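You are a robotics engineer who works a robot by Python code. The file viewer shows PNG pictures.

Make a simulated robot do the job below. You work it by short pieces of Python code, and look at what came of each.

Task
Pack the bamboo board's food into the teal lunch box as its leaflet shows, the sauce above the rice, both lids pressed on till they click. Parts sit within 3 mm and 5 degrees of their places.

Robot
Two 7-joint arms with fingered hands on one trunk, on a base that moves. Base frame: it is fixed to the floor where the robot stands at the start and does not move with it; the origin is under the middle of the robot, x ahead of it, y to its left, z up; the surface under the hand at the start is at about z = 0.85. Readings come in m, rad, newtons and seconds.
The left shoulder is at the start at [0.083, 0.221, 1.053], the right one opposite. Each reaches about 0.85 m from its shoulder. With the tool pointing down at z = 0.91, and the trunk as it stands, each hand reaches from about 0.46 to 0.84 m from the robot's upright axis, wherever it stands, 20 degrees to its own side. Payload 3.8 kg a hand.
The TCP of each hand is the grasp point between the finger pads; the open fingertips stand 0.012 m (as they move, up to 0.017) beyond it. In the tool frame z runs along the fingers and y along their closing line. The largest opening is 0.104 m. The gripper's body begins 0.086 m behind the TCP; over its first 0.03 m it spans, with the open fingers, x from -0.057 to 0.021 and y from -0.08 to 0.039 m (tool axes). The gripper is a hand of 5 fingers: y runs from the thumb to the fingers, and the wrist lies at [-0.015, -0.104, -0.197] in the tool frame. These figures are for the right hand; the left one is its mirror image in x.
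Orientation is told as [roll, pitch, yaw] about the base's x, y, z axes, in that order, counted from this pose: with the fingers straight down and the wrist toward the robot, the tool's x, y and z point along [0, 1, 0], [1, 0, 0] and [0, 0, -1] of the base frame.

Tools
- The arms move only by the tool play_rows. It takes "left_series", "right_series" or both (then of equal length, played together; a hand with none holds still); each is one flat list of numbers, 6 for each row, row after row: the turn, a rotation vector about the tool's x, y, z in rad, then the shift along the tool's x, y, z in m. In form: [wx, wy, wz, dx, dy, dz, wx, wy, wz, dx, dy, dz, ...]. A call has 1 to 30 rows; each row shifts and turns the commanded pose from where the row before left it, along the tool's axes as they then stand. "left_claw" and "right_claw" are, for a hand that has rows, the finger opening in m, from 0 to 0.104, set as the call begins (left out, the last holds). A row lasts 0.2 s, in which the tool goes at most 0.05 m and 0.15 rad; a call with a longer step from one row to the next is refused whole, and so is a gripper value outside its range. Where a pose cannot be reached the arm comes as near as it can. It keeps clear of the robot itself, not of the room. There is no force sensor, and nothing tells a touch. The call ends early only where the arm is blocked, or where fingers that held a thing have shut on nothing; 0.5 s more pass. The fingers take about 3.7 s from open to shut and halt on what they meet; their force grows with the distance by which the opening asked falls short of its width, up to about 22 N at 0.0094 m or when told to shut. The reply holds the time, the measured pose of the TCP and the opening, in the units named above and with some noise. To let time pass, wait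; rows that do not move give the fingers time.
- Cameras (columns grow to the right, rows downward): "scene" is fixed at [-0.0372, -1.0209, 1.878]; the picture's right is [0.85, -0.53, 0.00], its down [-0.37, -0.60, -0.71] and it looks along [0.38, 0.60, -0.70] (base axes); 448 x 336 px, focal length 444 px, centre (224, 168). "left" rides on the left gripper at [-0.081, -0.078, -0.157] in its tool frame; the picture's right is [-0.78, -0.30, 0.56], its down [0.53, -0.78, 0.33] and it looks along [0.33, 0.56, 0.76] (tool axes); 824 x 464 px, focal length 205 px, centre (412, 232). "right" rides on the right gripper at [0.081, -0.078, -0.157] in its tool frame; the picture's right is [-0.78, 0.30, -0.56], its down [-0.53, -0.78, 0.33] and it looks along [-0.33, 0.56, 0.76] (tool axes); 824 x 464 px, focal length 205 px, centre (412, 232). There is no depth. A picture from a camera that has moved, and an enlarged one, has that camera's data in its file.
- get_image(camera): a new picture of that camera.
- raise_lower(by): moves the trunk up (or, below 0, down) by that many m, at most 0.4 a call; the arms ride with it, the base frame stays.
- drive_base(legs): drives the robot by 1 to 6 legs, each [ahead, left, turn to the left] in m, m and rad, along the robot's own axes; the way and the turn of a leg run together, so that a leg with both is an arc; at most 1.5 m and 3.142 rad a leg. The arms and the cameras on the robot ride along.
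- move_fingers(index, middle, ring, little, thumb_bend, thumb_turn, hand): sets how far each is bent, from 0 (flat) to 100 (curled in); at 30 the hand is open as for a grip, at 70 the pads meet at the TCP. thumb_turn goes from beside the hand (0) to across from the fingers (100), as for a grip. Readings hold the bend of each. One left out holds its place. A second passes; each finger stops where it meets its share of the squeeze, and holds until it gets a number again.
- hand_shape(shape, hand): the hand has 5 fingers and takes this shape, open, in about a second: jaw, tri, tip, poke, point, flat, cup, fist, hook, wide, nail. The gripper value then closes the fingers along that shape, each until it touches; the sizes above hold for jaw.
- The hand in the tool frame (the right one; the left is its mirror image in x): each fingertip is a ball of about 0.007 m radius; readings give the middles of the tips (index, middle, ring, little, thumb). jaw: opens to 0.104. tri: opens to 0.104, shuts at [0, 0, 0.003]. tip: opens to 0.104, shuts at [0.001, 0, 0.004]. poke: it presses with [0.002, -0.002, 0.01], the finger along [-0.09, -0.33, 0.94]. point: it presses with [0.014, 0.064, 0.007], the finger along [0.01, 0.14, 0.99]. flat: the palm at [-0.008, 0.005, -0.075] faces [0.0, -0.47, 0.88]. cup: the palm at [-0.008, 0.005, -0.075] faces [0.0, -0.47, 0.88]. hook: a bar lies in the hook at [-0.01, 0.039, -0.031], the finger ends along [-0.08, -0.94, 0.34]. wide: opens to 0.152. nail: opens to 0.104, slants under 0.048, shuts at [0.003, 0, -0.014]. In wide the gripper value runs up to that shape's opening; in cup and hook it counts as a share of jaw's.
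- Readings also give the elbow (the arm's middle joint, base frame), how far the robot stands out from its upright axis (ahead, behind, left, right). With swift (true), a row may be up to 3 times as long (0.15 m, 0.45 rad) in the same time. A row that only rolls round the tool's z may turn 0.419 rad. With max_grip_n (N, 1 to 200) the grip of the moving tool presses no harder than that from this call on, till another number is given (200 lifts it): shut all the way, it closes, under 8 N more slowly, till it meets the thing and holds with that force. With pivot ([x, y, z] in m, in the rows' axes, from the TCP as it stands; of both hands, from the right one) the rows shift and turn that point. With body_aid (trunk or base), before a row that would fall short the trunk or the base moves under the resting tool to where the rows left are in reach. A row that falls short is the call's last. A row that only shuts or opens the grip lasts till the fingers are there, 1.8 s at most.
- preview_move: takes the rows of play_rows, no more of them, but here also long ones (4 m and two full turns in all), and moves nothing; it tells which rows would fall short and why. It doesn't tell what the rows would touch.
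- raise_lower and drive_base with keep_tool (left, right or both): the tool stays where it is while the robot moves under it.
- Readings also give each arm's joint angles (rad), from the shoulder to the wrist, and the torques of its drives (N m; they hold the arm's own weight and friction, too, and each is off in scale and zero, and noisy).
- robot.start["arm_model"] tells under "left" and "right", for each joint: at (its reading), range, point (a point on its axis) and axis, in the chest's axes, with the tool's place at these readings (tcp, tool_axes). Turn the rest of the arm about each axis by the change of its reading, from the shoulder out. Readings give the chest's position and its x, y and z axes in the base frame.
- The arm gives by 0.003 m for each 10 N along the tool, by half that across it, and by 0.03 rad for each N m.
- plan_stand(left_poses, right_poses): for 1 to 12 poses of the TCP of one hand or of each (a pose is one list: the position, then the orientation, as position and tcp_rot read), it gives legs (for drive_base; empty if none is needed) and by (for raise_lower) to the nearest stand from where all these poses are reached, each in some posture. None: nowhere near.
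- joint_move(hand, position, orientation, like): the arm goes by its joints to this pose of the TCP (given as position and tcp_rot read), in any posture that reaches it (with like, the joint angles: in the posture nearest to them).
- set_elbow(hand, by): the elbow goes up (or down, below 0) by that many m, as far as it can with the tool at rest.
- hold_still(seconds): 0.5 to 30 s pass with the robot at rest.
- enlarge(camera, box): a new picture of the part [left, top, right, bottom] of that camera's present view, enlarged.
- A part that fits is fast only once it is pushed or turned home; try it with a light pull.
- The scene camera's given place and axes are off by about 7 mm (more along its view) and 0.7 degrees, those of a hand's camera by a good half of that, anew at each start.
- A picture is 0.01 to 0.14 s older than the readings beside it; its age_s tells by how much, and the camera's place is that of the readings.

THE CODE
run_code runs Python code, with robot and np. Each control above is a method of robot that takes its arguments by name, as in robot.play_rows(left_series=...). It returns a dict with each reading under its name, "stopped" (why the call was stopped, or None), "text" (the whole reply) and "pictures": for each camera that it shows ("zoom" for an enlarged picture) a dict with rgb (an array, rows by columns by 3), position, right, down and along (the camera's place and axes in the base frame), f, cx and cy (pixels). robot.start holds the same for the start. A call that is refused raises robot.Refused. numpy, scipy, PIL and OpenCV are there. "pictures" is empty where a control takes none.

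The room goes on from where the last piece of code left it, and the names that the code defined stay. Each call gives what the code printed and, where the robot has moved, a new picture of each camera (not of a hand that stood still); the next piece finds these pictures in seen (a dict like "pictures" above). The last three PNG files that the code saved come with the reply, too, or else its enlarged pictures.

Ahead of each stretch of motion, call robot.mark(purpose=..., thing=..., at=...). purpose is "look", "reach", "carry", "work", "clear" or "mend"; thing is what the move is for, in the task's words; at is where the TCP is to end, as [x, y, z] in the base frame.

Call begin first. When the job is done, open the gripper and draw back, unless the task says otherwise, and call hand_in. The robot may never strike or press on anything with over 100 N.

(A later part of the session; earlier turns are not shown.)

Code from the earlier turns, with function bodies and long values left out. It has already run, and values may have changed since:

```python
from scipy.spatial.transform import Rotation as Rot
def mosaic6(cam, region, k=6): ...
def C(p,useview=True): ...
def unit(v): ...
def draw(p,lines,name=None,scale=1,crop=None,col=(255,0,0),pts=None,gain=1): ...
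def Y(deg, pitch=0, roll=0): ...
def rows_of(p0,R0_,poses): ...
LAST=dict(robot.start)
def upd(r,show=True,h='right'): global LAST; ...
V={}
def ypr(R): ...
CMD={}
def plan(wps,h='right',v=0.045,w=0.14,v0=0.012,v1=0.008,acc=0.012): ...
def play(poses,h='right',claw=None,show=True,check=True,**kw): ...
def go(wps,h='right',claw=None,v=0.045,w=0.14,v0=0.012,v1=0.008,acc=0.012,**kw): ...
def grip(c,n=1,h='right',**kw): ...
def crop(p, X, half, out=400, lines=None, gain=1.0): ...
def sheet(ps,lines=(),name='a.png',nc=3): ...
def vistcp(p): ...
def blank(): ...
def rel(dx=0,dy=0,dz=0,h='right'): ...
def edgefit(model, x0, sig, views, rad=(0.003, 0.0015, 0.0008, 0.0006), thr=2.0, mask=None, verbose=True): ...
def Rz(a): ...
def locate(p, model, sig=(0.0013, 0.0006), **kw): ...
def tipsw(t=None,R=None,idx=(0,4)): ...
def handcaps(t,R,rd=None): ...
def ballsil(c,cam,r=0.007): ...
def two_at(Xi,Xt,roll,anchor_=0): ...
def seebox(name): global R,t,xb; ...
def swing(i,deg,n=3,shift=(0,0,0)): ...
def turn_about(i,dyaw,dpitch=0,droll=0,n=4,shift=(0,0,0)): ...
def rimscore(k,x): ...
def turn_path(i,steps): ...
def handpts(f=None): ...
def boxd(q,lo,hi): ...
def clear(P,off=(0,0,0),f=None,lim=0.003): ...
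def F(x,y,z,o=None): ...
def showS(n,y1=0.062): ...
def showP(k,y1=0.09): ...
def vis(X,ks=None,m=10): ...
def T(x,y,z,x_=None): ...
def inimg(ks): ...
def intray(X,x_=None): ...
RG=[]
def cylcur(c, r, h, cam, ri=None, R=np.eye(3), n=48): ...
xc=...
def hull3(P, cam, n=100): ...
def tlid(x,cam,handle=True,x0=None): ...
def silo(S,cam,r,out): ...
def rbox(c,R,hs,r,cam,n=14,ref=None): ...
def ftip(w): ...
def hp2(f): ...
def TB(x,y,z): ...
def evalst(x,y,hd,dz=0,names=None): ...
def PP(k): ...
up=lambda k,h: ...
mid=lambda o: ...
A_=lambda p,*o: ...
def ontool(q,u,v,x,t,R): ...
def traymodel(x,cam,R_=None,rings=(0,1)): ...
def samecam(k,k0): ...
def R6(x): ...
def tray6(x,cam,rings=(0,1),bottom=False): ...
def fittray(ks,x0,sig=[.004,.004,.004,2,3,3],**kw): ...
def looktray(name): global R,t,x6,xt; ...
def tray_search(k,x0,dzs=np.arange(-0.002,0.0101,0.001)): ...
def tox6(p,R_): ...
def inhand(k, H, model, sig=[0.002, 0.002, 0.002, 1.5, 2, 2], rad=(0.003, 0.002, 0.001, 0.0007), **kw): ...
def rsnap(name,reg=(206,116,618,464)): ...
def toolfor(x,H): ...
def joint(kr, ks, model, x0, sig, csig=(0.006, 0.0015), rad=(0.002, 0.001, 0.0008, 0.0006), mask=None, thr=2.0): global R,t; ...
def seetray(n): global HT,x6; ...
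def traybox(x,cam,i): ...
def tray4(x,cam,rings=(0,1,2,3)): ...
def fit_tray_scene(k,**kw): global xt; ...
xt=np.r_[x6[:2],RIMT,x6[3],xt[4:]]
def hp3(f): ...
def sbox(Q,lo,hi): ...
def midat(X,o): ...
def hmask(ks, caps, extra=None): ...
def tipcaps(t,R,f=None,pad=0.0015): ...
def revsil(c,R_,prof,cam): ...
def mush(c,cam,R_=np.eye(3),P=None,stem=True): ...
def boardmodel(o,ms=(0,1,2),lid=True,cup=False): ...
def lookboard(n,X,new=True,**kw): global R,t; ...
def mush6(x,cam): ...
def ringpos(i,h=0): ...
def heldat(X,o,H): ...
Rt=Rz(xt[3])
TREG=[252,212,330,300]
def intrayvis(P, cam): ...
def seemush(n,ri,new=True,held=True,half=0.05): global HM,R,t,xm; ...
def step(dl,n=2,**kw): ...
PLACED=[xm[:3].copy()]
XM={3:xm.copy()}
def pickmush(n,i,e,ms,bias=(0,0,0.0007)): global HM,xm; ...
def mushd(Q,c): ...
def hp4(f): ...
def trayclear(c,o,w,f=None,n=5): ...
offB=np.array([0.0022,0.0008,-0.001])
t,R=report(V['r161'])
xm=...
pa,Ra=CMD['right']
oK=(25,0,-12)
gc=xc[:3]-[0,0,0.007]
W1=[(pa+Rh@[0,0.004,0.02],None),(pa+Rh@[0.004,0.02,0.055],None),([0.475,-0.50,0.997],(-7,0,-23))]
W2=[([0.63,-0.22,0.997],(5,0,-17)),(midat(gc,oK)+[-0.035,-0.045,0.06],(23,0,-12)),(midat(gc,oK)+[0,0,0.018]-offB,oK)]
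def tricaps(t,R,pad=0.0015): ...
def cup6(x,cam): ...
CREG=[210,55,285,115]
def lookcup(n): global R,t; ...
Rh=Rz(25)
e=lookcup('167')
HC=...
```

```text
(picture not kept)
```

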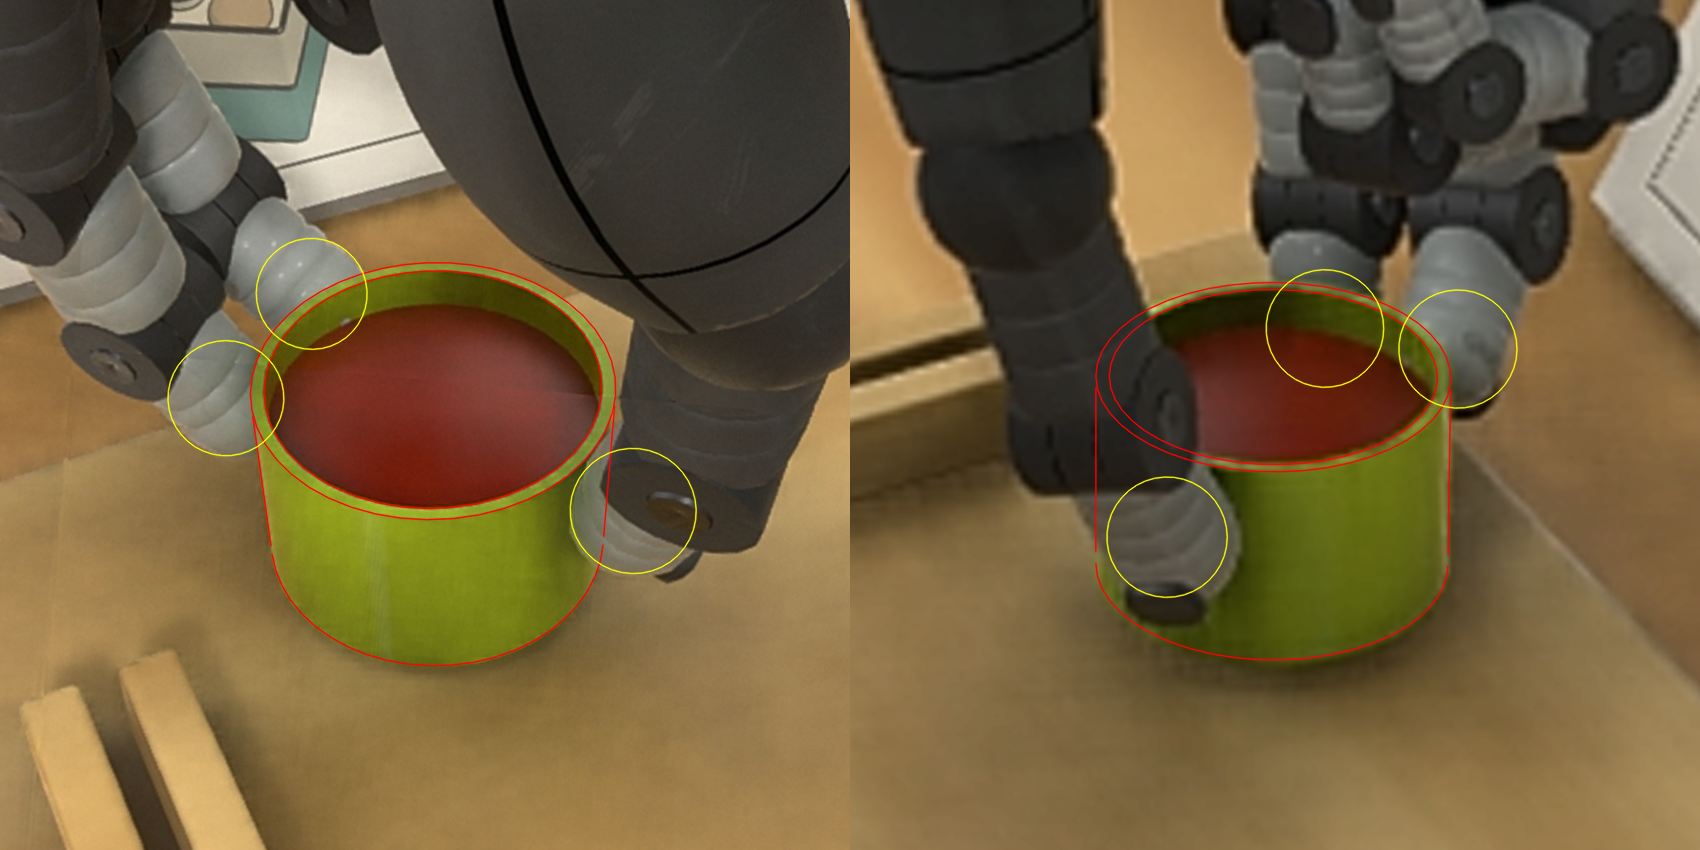

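```python
oK2=(xt[3],0,-12); ZF=-0.0425
def cuppos(h): return T(RG[0][0],RG[0][1],ZF+xc[4]+h)
robot.mark(purpose='carry',thing='sauce cup',at=[float(v) for v in heldat(cuppos(0),oK2,HC).round(3)])
go([(rel(-0.001,-0.001,0.014),None)],v=0.008,v0=0.003,v1=0.005,acc=0.003); print(LAST['right_fingertips'])
rsnap('r169',(309,174,515,348)); t,R=vistcp(V['r169'])
HC,xk=inhand('r169',HC,cup6,sig=[.002,.002,.002,.01,3,3],rad=(0.0025,0.0007,0.0005),mask=hmask(['r169'],tricaps(t,R)),thr=1.2)
V['s169']=mosaic6('scene',CREG); blank()
sheet([draw(q,[cup6(xk,q['position'])]) for q in [crop(V[k],xk[:3]-[0,0,0.01],0.05,700,gain=1.5) for k in ['r169','s169']]],nc=2)
```

```text
t 432.1 stopped: None | pos [0.8146, 0.1991, 0.8982] rpy [-12.    0.2  24.9] w 0.0332
   q [1.173, 0.195, -0.93, 0.674, 0.489, -0.962, 0.318] tau [25.67, -0.66, 3.14, 2.51, -0.22, 0.71, -0.02] elbow [0.4425, -0.0141, 1.1257] base [0.0766, 0.1276, 0.347] chest [0.0644, 0.1221, 1.2406]
   rows 3 meas-cmd mm [ 1.5  0.7 -1. ] deg [-0.08  0.17 -0.03]
[[0.009, 0.0235, 0.0036], [-0.0095, 0.0234, 0.0043], [-0.0249, -0.0048, -0.0656], [-0.0361, -0.006, -0.0691], [0.0004, -0.0264, 0.0036]]
fit n [99] of [136] median mm 0.05
in hand mm [ 0.1 -1.5 -4.5] moved [ 0.4 -0.   0.1] turned [-0.25 -0.47  0.05] | world [0.8129 0.1992 0.9028] [-0.04 -1.25  0.69]
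at 432 s; pictures: scene, right, z.png, a.png
```

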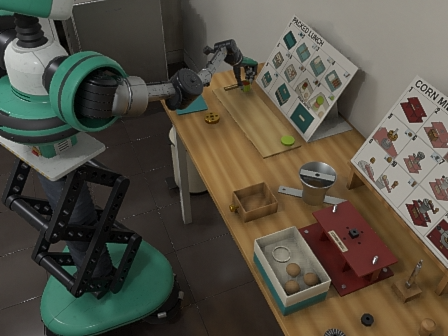

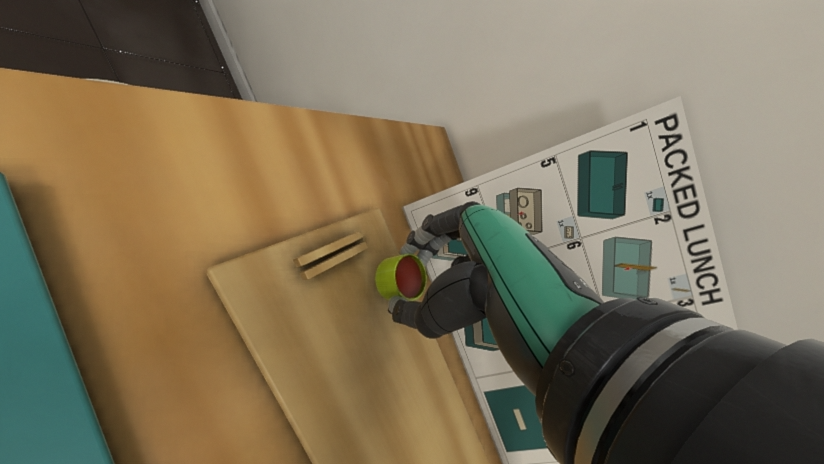

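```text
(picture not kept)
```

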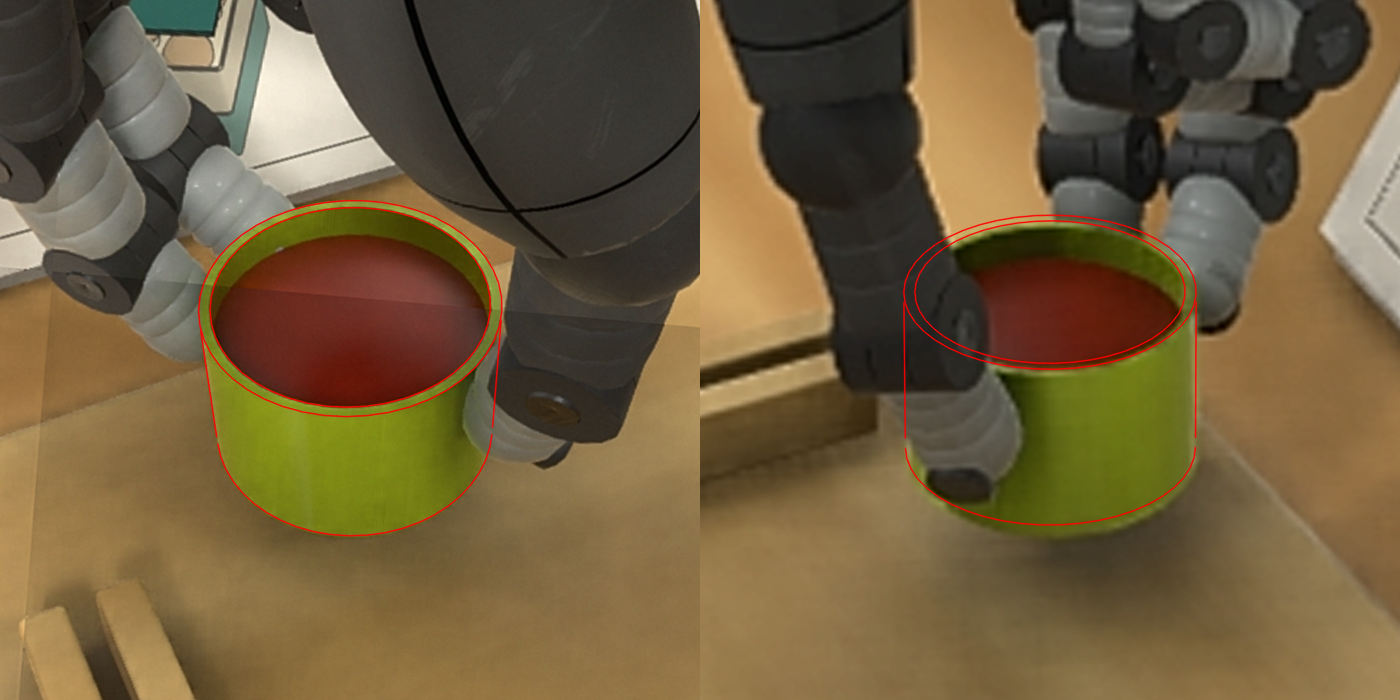

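```python
def levelled(o,H):
    R_=Y(*o); z=R_@H[1][:,2]; ax=np.cross(z,[0,0,1.]); return ypr(Rot.from_rotvec(unit(ax)*np.arcsin(np.linalg.norm(ax))).as_matrix()@R_)
oK3=levelled(oK2,HC); print(oK3); offT=np.array([0.0012,0.0005,-0.0012])
pe=heldat(cuppos(0.014),oK3,HC)-offT
go([([0.79,0.155,0.94],(22,0,-12)),([0.66,-0.15,0.985],(6,oK3[1]/2,-11.5)),([0.54,-0.38,0.993],(-5,*oK3[1:])),(pe+[0.006,0.012,0.048],oK3),(pe+[0,0,0.02],oK3),(pe,oK3)],v=0.036,v0=0.006,v1=0.004,acc=0.005)
print(LAST['right_fingertips'])
def ringvis(P,cam):
    # false for what the big ring hides
    Q=intray(P)-np.r_[RG[0][:2],0]; c=intray(cam)-np.r_[RG[0][:2],0]; s=np.clip((RG[0][2]-Q[:,2])/(c[2]-Q[:,2]),0,1); X=Q+(c-Q)*s[:,None]
    return (Q[:,2]>RG[0][2]+0.0008)
def seeround(n,model,H,x_prev,held=True,new=True,depth=0.0262,half=0.05,ref=None,rad=(0.0025,0.001,0.0006,0.0005),blocks=None):
    global t,R
    if new: rsnap('r'+n); V['s'+n]=mosaic6('scene',TREG); blank()
    ks=['r'+n,'s'+n]; t,R=vistcp(V[ks[0]]); c=t+R@H[0] if held else x_prev[:3]
    caps=tricaps(t,R); balls=[(a,a,0.0195) for a in PLACED]+[(c-[0,0,0.006],c-[0,0,depth-0.006],0.024)]+(blocks or [])
    fit_tray_scene(ks[1],rad=(0.002,0.001,0.0007),mask=hmask(ks[1:],caps+balls,lambda i,P,uv:intrayvis(P,C(V[ks[1]])['position'])),verbose=False)
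    t,R=locate(V[ks[0]],lambda o: traymodel(xt,o,None,(0,))+[mush(a,o)[0] for a in PLACED],sig=(0.01,0.004),rad=(0.003,0.0015,0.001,0.0007),mask=hmask(ks[:1],caps+balls[3:],lambda i,P,uv:intrayvis(P,C(V[ks[0]])['position'])),thr=1.2)
    cams=[C(V[k])['position'] for k in ks]; x0=tox6(t+R@H[0],R@H[1]) if held else x_prev.copy()
    zz=R6(x0)[:,2]; zz=zz@Rz(xt[3]); x0=np.r_[x0[:3],xt[3],np.degrees(-zz[1]),np.degrees(zz[0])]
    x=edgefit(lambda x,i:model(x,cams[i]),x0,[.002]*3+[.01,3,3],[V[k] for k in ks],rad=rad,mask=hmask(ks,caps+balls[:3],lambda i,P,uv:intrayvis(P,cams[i])&ringvis(P,cams[i])),thr=1.2)
    H2=(R.T@(x[:3]-t),R.T@R6(x)); rc=np.r_[RG[0][:2],ZF] if ref is None else ref; sb=intray(x[:3]-R6(x)[:,2]*depth)-rc
    print('top off mm',((intray(x[:3])-rc-[0,0,depth])*1000).round(2),'foot',(sb*1000).round(2),'tilt',x[4:].round(1),'in hand',(H2[0]*1000).round(1))
    print('tips in tray',[(intray(a)*1000).round(1) for a in tipsw(t,R,(0,1,4))])
    qs=[crop(V[k],T(RG[0][0],RG[0][1],-0.022),half,800,gain=1.5) for k in ks]
    sheet([draw(q,[model(x,q['position']),traymodel(xt,q['position'],None,(0,))]) for q in qs]+[q['rgb'] for q in qs],nc=2)
    return x,H2,sb
xk,HC,sb=seeround('170',cup6,HC,xk)
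```

```text
[ -9.5067  -1.0298 -11.2523]
t 438.6 stopped: None | pos [0.4494, -0.5209, 0.9358] rpy [-11.6  -1.1  -9.3] w 0.0349
   q [0.363, 2.238, -1.604, 1.705, 1.309, 0.25, 0.682] tau [0.99, 11.54, 1.92, -3.36, 0.32, 0.39, -0.04] elbow [0.2161, -0.3233, 1.3909] base [0.0766, 0.1276, 0.347] chest [0.0643, 0.1217, 1.2407]
   rows 30 meas-cmd mm [ 2.2 -1.  -0.4] deg [ 0.17 -0.06 -0.32]
[[0.0094, 0.0219, 0.0038], [-0.0089, 0.0217, 0.0039], [-0.026, -0.0035, -0.0665], [-0.0371, -0.0057, -0.0709], [-0.0003, -0.0294, 0.0029]]
tray [ 0.4396 -0.5627  0.9417 -9.494 ]
fit n [112] of [399] median mm 0.04
seen tcp [ 0.45   -0.5198  0.9362] [ -9.29  -1.17 -11.48] | minus cmd [2.8 0.1 0. ] [ 0.22 -0.14 -0.23]
fit n [109, 96] of [136, 136] median mm 0.08
top off mm [ 0.79 -0.92 14.78] foot [ 1.33 -1.31 14.79] tilt [-0.9 -1.2] in hand [-0.6 -2.4 -4. ]
tips in tray [array([ 25.1,  52.6, -10.6]), array([24.9, 34.6, -7.1]), array([-26.2,  43. ,  -8.9])]
at 439 s; pictures: scene, right, z.png, a.png
```

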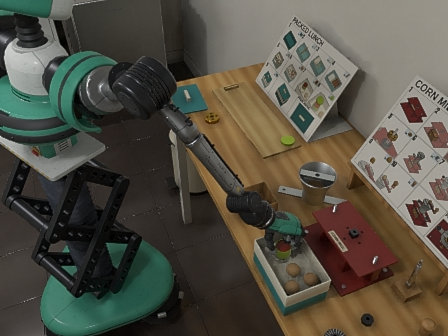

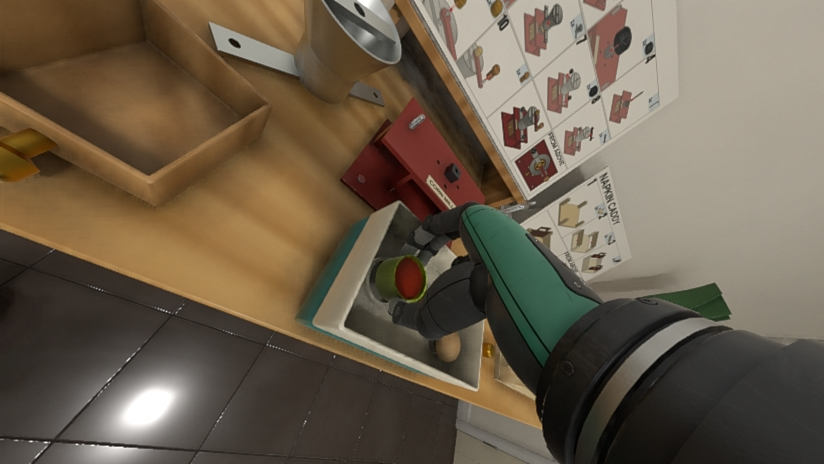

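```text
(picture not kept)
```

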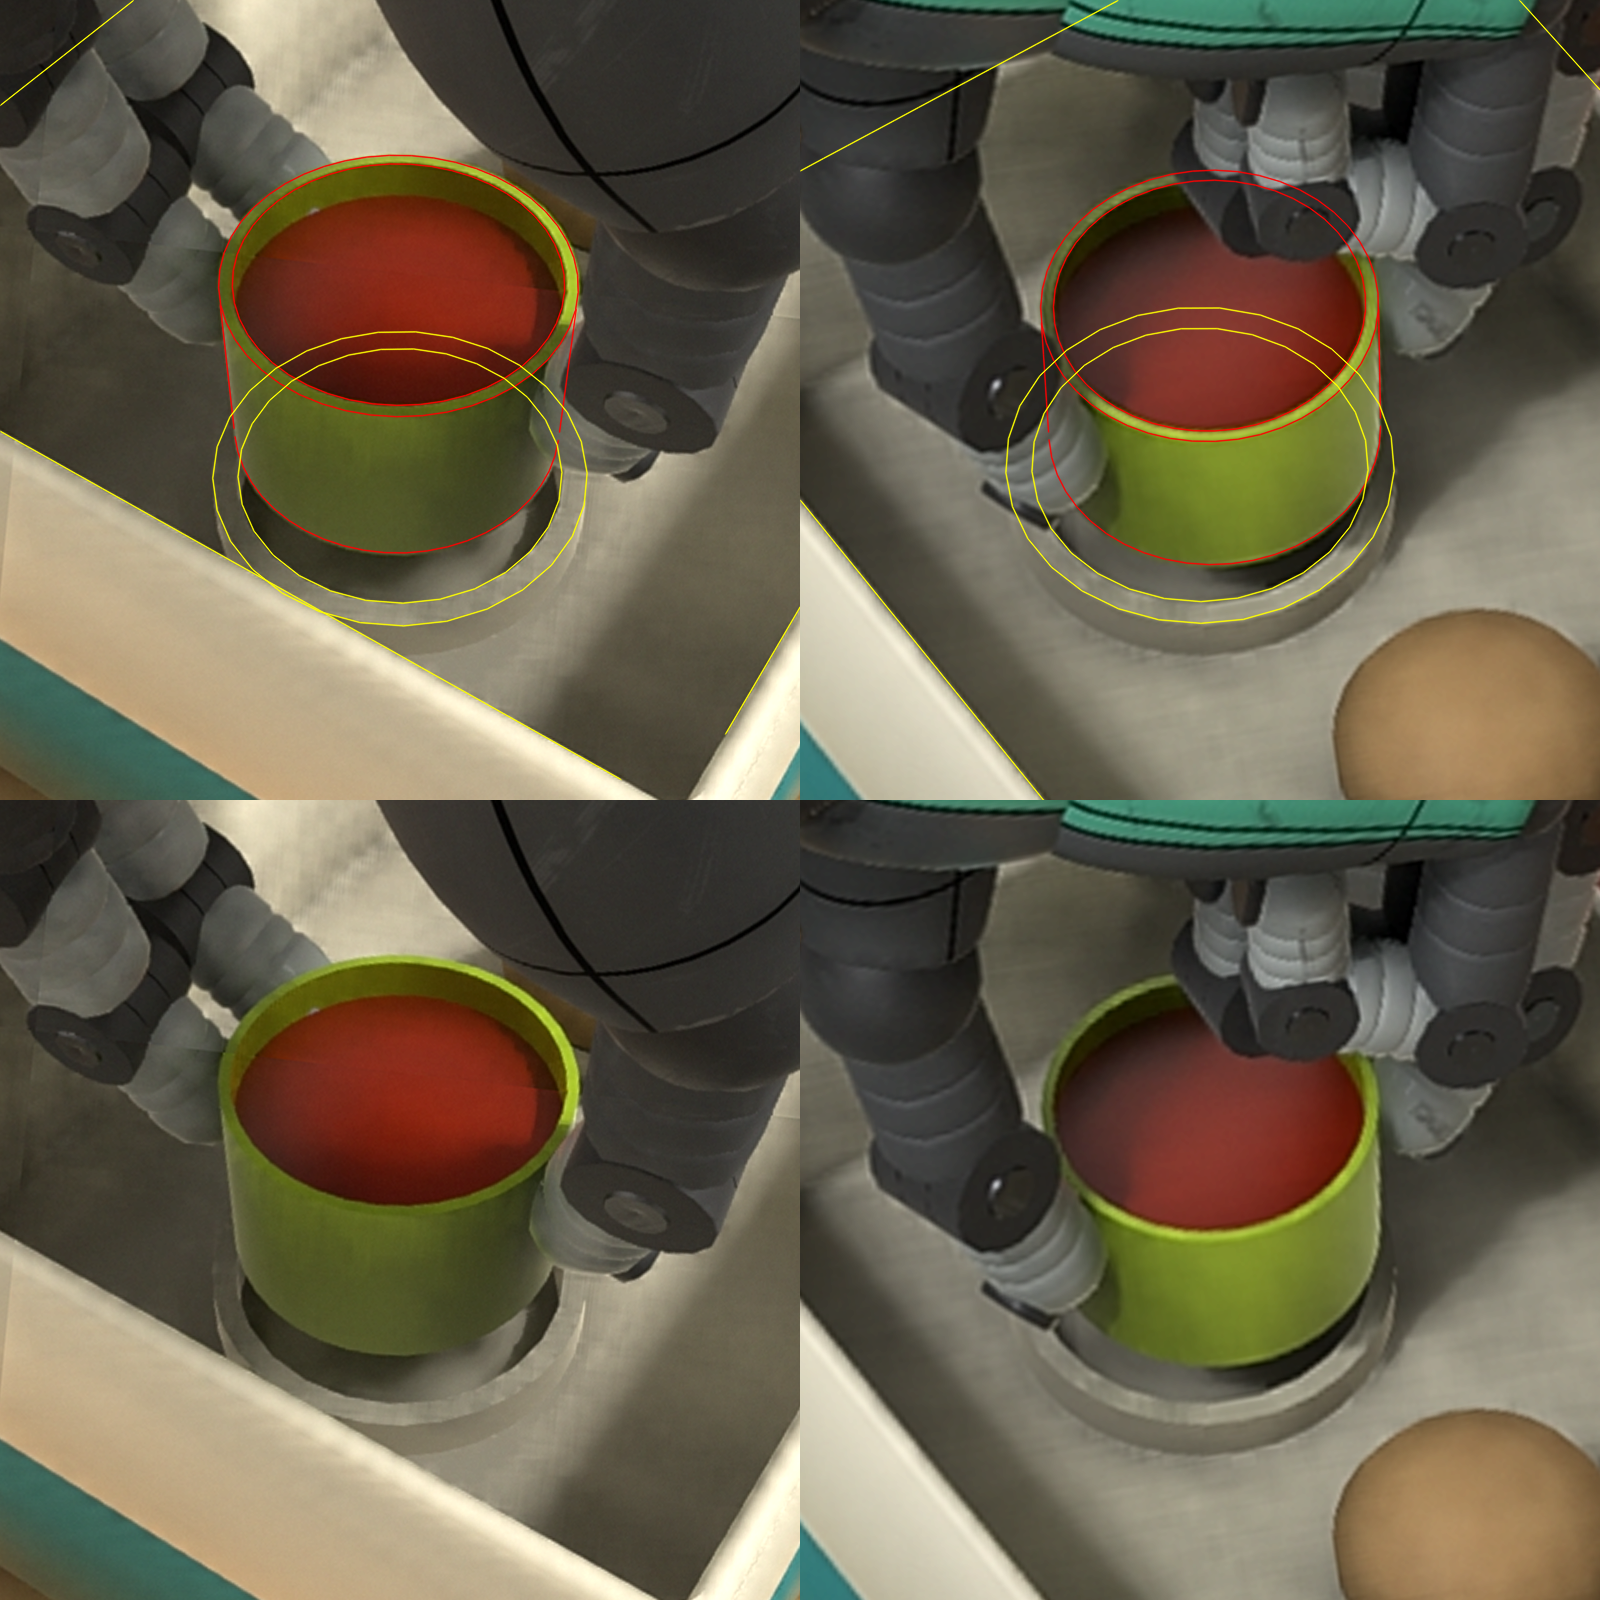

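```python
def correct(x,depth,dl,n=2,g=1.0,**kw):
    # levels the held thing about its foot and shifts it
    pa,Ra=CMD['right']; z=R6(x)[:,2]; ax=np.cross(z,[0,0,1.])*g; foot=x[:3]-z*depth+(pa-t)
    return play([(foot+Rot.from_rotvec(ax*s).as_matrix()@(pa-foot)+np.array(dl)*s,Rot.from_rotvec(ax*s).as_matrix()@Ra) for s in np.linspace(0,1,n+1)[1:]],**kw)
correct(xk,0.0262,Rt@[-sb[0],-sb[1],0.0088-sb[2]],3)
xk,HC,sb=seeround('171',cup6,HC,xk)
if np.hypot(*sb[:2])<0.0005:
    pa,Ra=CMD['right']; play([(pa+Rt@[-sb[0]*.7,-sb[1]*.7,-(sb[2]-0.004)*s],Ra) for s in (0.25,0.6,1)])
    xk,HC,sb=seeround('172',cup6,HC,xk)
```

```text
t 439.5 stopped: None | pos [0.4476, -0.5198, 0.9287] rpy [-10.5   0.1  -9.3] w 0.035
   q [0.302, 2.22, -1.587, 1.688, 1.272, 0.278, 0.757] tau [0.91, 11.68, 1.68, -3.73, 0.21, 0.43, 0.0] elbow [0.2277, -0.3198, 1.3903] base [0.0766, 0.1276, 0.347] chest [0.0644, 0.1218, 1.2407]
   rows 3 meas-cmd mm [ 1.1 -1.  -1.5] deg [ 0.17 -0.02 -0.15]
tray [ 0.4397 -0.5627  0.9417 -9.5125]
fit n [96] of [399] median mm 0.04
seen tcp [ 0.4482 -0.5184  0.9302] [ -9.4    0.04 -10.48] | minus cmd [1.7 0.4 0. ] [ 0.12 -0.09 -0.09]
fit n [110, 91] of [136, 136] median mm 0.08
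top off mm [-1.18  0.1   8.82] foot [-1.13  0.17  8.82] tilt [ 0.1 -0.1] in hand [-0.6 -2.4 -4. ]
tips in tray [array([ 23. ,  53.7, -17. ]), array([ 22.8,  35.7, -13.7]), array([-28.3,  44.2, -14.3])]
at 440 s; pictures: scene, right, z.png, a.png
```

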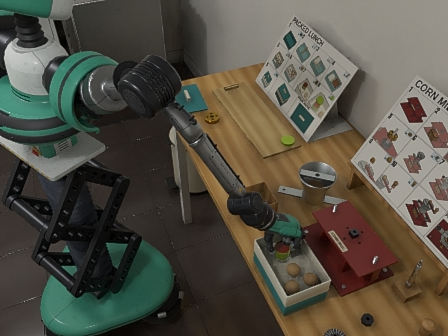

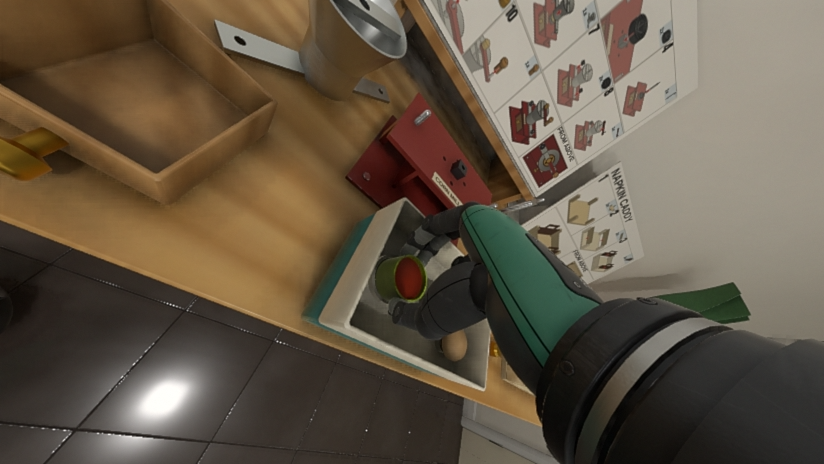

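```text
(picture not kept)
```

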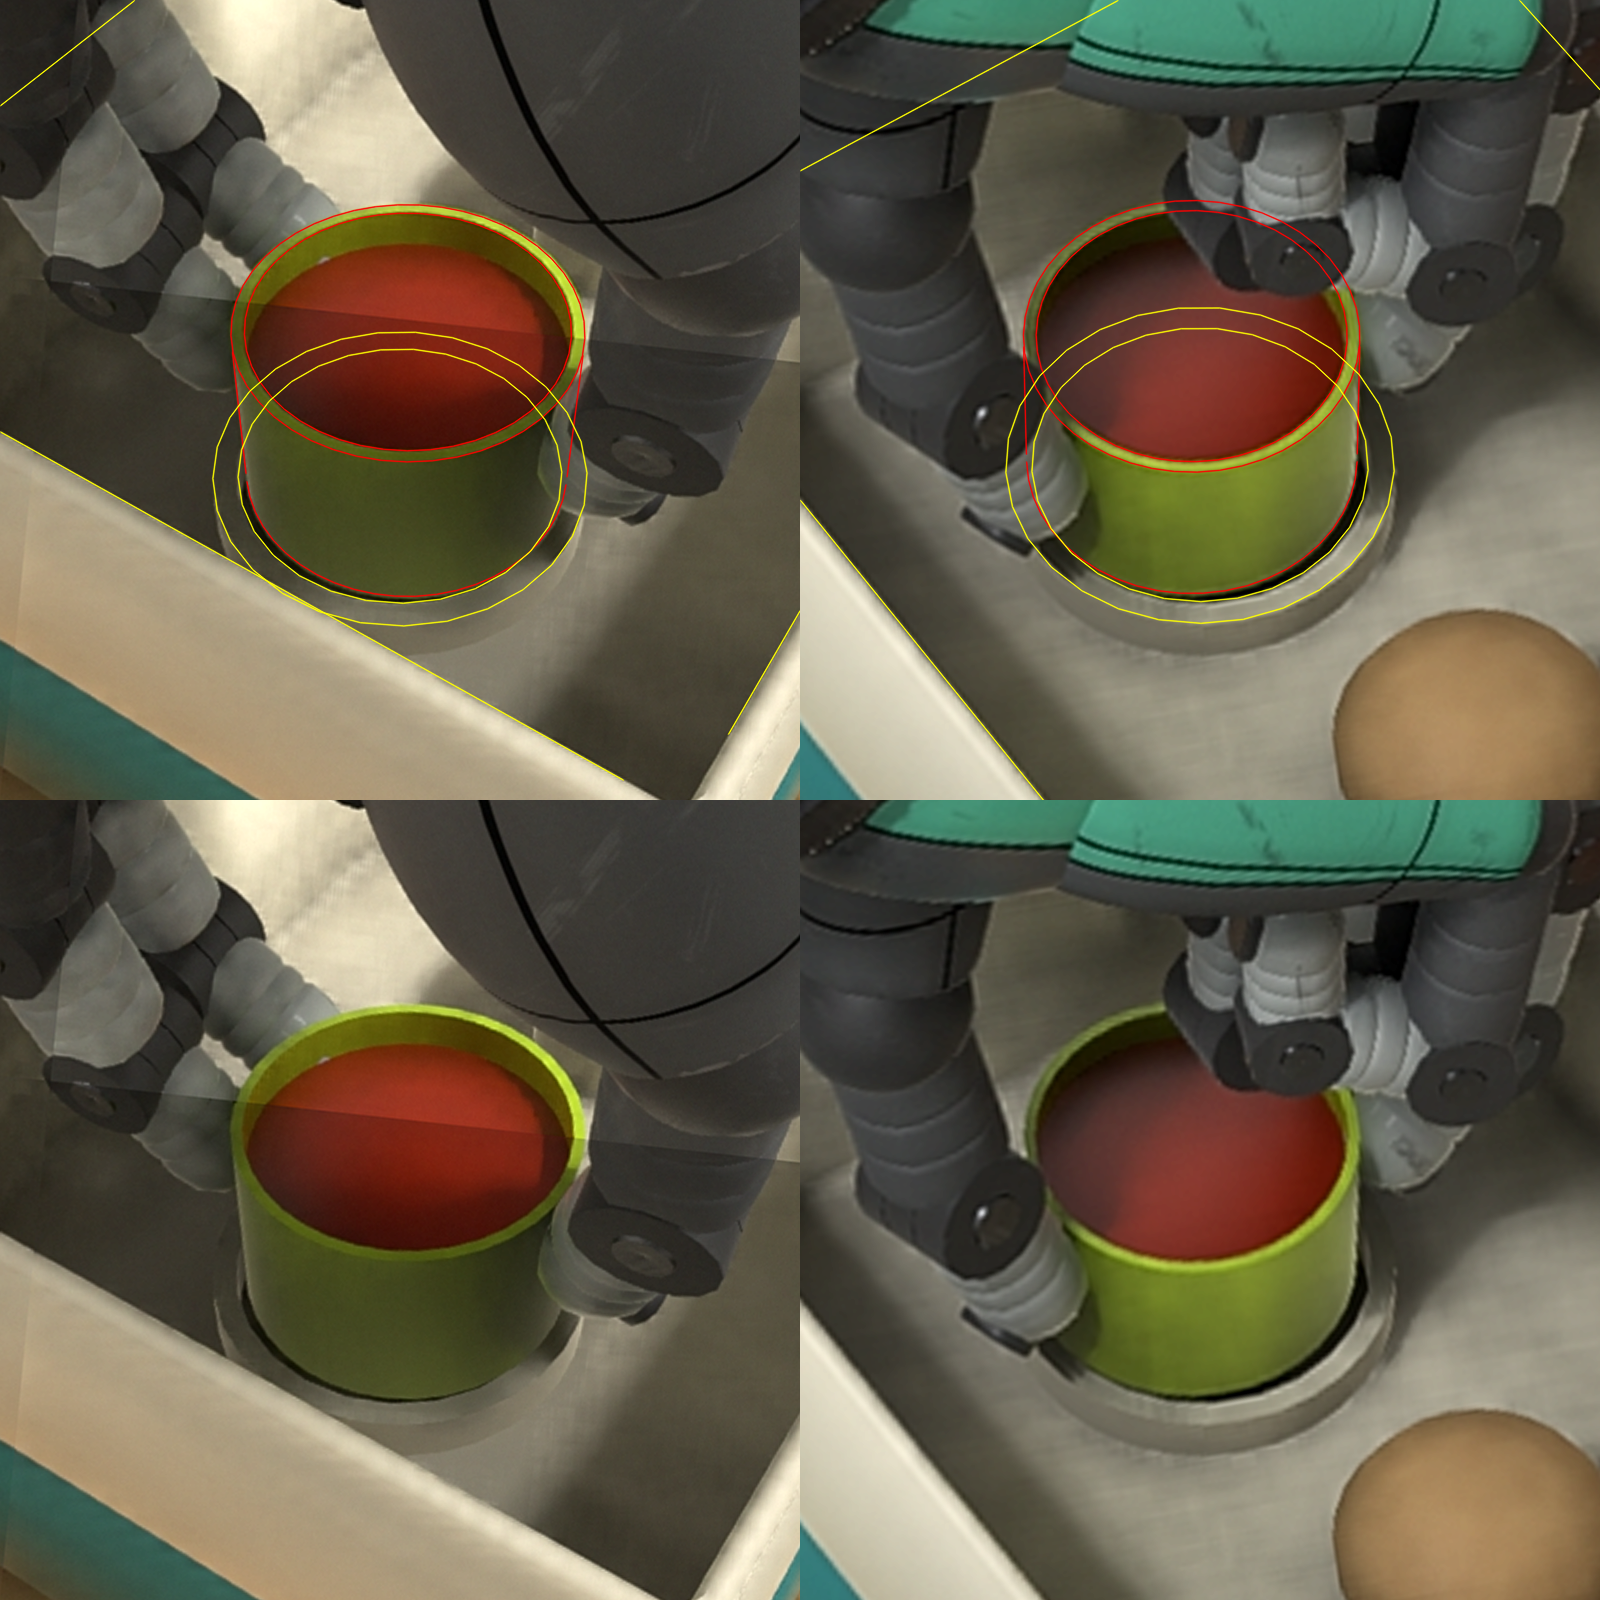

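```python
step(Rt@[-sb[0],-sb[1],-0.001],1)
xk,HC,sb=seeround('172',cup6,HC,xk)
if np.hypot(*sb[:2])<0.00055:
    pa,Ra=CMD['right']; play([(pa+Rt@[-sb[0]*.6,-sb[1]*.6,-(sb[2]-0.0045)*s],Ra) for s in (0.4,1)])
    xk,HC,sb=seeround('173',cup6,HC,xk)
```

```text
t 440.0 stopped: None | pos [0.448, -0.5215, 0.9298] rpy [-10.7   0.   -9.3] w 0.035
   q [0.3, 2.217, -1.585, 1.682, 1.271, 0.278, 0.759] tau [0.25, 11.47, 1.82, -3.73, 0.19, 0.46, 0.06] elbow [0.2253, -0.3193, 1.3877] base [0.0766, 0.1276, 0.347] chest [0.0643, 0.1218, 1.2407]
   rows 1 meas-cmd mm [ 0.4 -2.4  0.6] deg [ 0.17 -0.13 -0.26]
tray [ 0.4397 -0.5627  0.9417 -9.5044]
fit n [96] of [399] median mm 0.04
seen tcp [ 0.4492 -0.5191  0.9298] [ -9.38  -0.01 -10.51] | minus cmd [1.6 0.  0.6] [ 0.14 -0.14 -0.12]
fit n [111, 87] of [136, 136] median mm 0.07
top off mm [-0.1  -0.48  8.44] foot [-0.01 -0.38  8.44] tilt [ 0.2 -0.2] in hand [-0.6 -2.5 -4. ]
tips in tray [array([ 24.1,  53.1, -17.3]), array([ 23.9,  35.1, -14.1]), array([-27.2,  43.7, -14.7])]
t 440.8 stopped: None | pos [0.448, -0.5208, 0.9252] rpy [-10.7   0.   -9.3] w 0.035
   q [0.316, 2.208, -1.592, 1.679, 1.279, 0.272, 0.742] tau [0.27, 11.5, 1.94, -3.85, 0.25, 0.4, 0.05] elbow [0.2278, -0.3237, 1.3821] base [0.0766, 0.1276, 0.347] chest [0.0644, 0.1217, 1.2407]
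   rows 2 meas-cmd mm [ 0.4 -1.9 -0. ] deg [ 0.17 -0.13 -0.26]
tray [ 0.4397 -0.5627  0.9417 -9.5074]
fit n [92] of [399] median mm 0.04
seen tcp [ 0.4489 -0.519   0.926 ] [ -9.36  -0.04 -10.56] | minus cmd [ 1.3 -0.1  0.8] [ 0.15 -0.17 -0.17]
fit n [85, 70] of [136, 136] median mm 0.06
top off mm [-0.42 -0.4   4.72] foot [-0.28 -0.39  4.72] tilt [ 0.  -0.3] in hand [-0.6 -2.4 -4. ]
tips in tray [array([ 23.7,  53.2, -21.1]), array([ 23.6,  35.2, -17.9]), array([-27.5,  43.7, -18.5])]
at 441 s; pictures: scene, right, z.png, a.png
```

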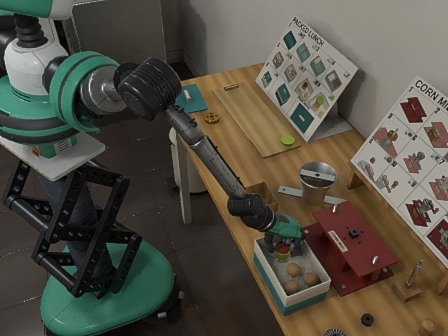

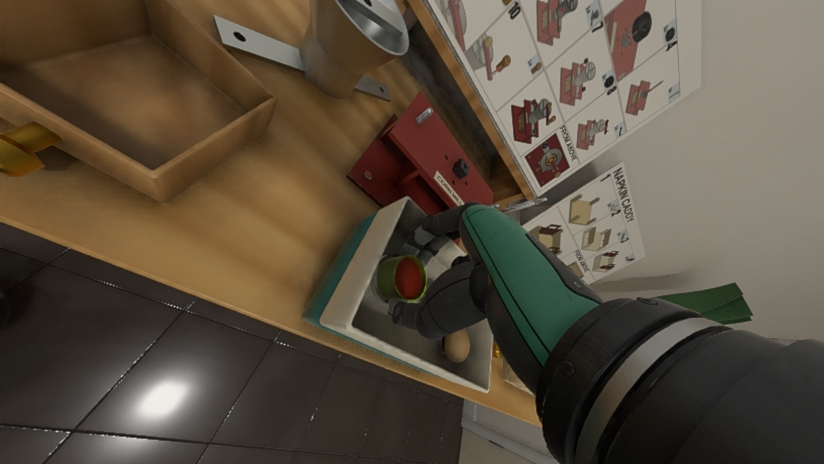

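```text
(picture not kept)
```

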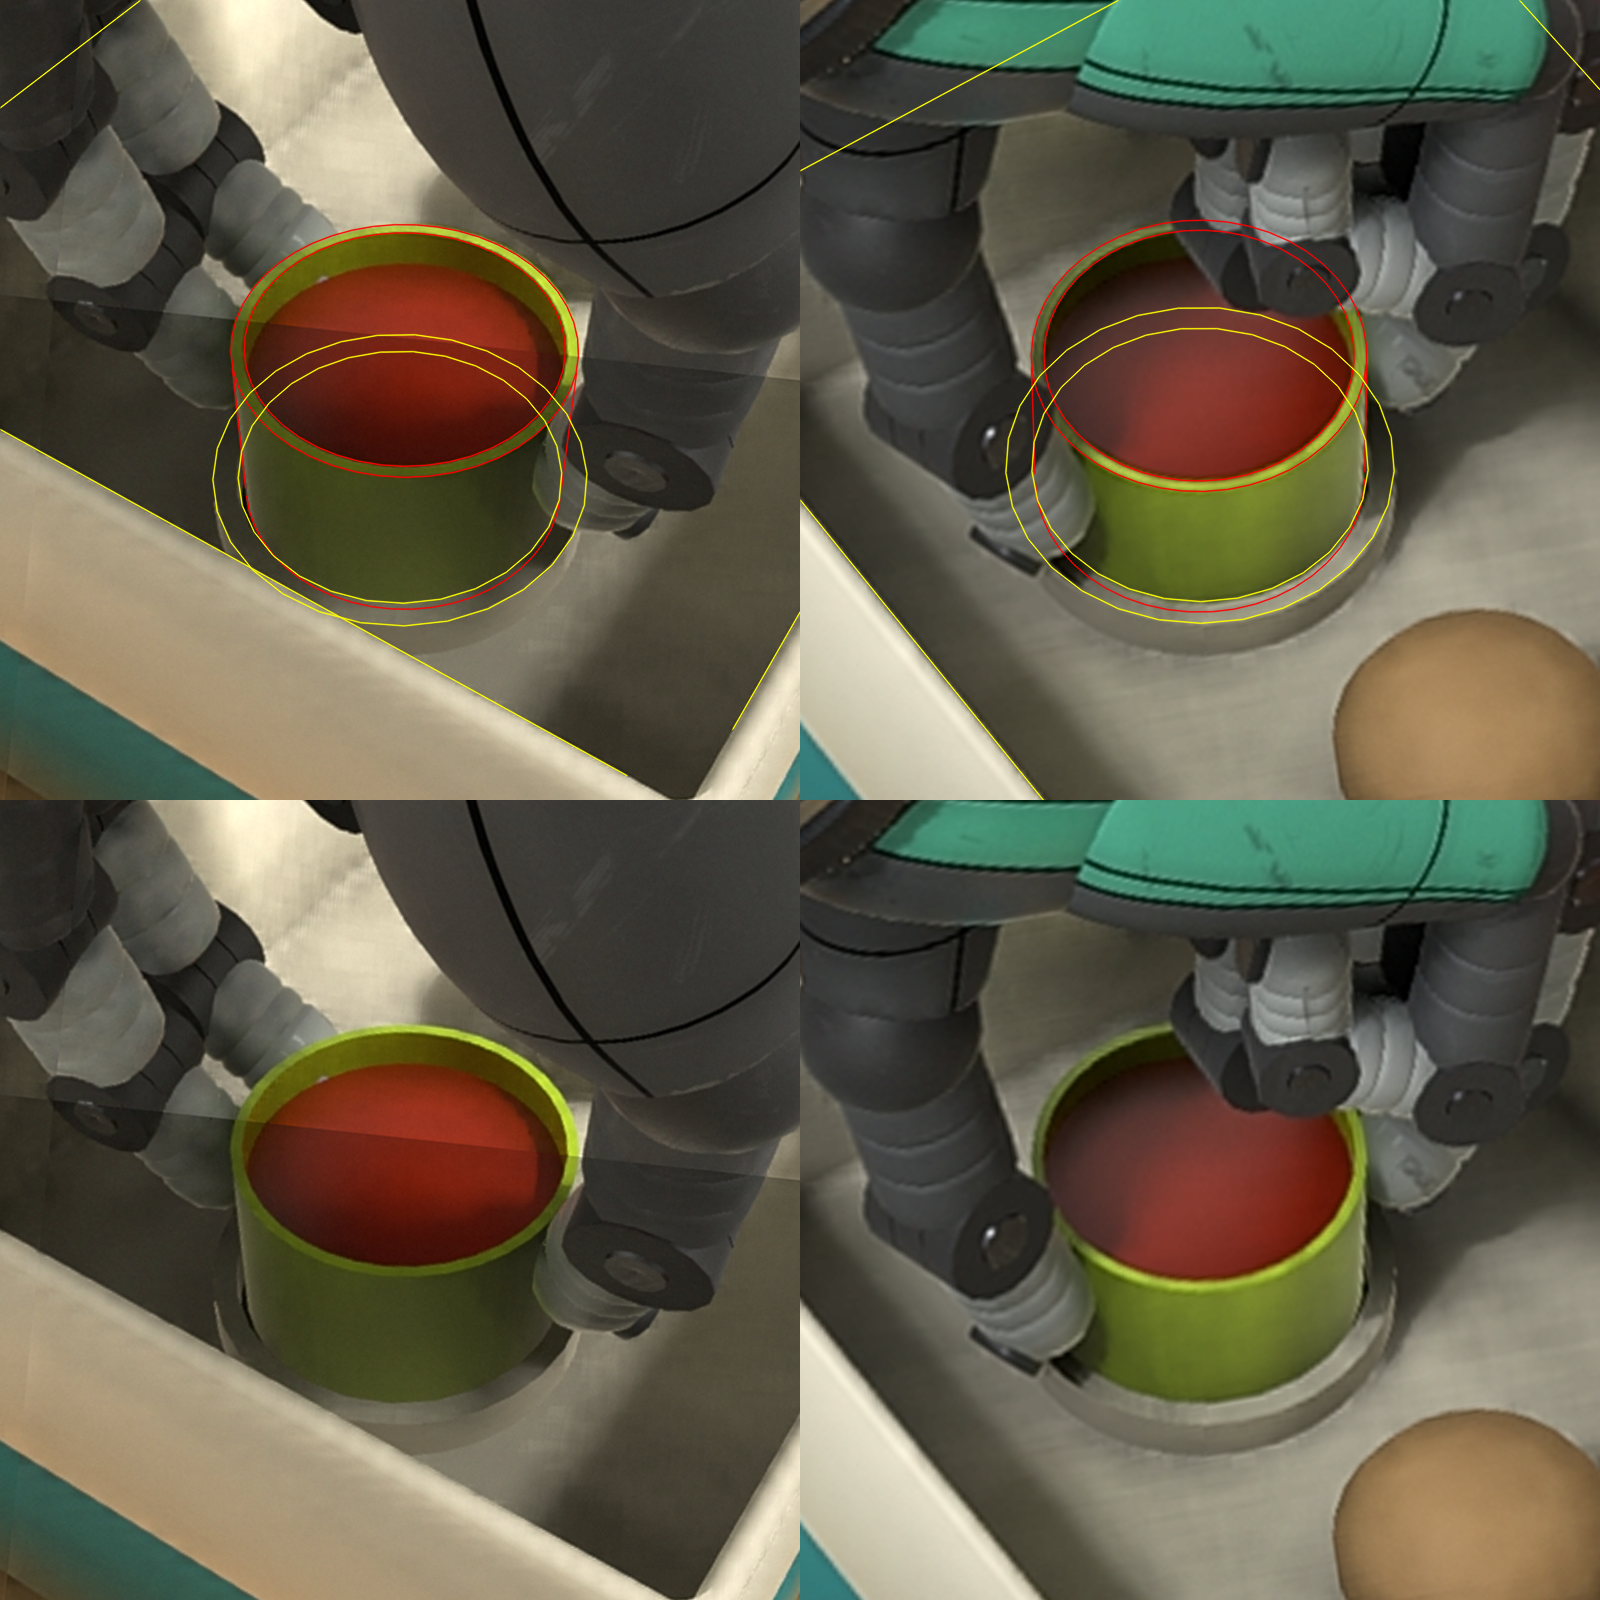

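```python
pa,Ra=CMD['right']; play([(pa+Rt@[0.0002,0.0003,-(sb[2]+0.0005)*s],Ra) for s in (0.4,0.75,1)])
xk,HC,sb=seeround('174',cup6,HC,xk)
if sb[2]<0.001:
    robot.mark(purpose='clear',thing='sauce cup',at=[0.48,-0.46,0.99])
    grip(0.053,1)
    xk,_,sb=seeround('175',cup6,HC,xk,held=False)
```

```text
t 441.6 stopped: None | pos [0.4493, -0.5196, 0.9227] rpy [-10.7  -0.1  -9.4] w 0.035
   q [0.337, 2.197, -1.6, 1.677, 1.293, 0.258, 0.714] tau [0.59, 10.06, 1.08, -2.54, 0.19, 0.27, 0.01] elbow [0.2238, -0.3247, 1.38] base [0.0766, 0.1276, 0.347] chest [0.0639, 0.1224, 1.2411]
   rows 3 meas-cmd mm [ 1.4 -1.   2.7] deg [ 0.12 -0.19 -0.26]
tray [ 0.4396 -0.5626  0.9417 -9.5067]
fit n [93] of [399] median mm 0.04
seen tcp [ 0.4493 -0.518   0.9225] [ -9.36  -0.12 -10.65] | minus cmd [1.5 0.6 2.5] [ 0.16 -0.25 -0.26]
fit n [83, 71] of [136, 136] median mm 0.06
top off mm [-0.1   0.27  1.68] foot [0.15 0.22 1.68] tilt [-0.1 -0.6] in hand [-1.  -2.5 -4.5]
tips in tray [array([ 24.1,  54.2, -24.7]), array([ 23.9,  36.2, -21.4]), array([-27.2,  44.7, -22.1])]
at 442 s; pictures: scene, right, z.png, a.png
```

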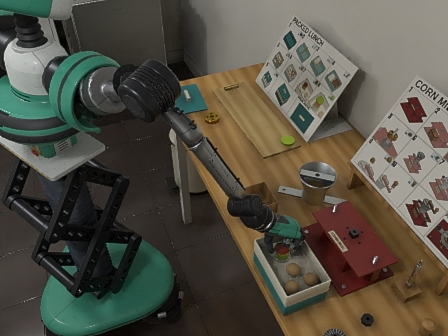

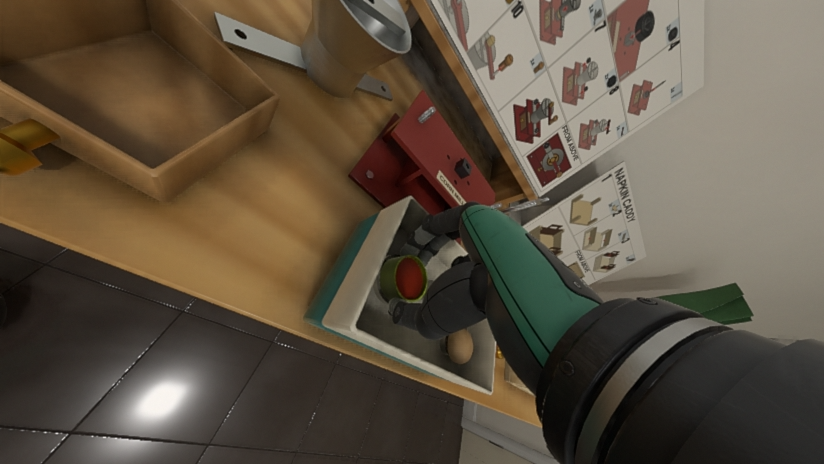

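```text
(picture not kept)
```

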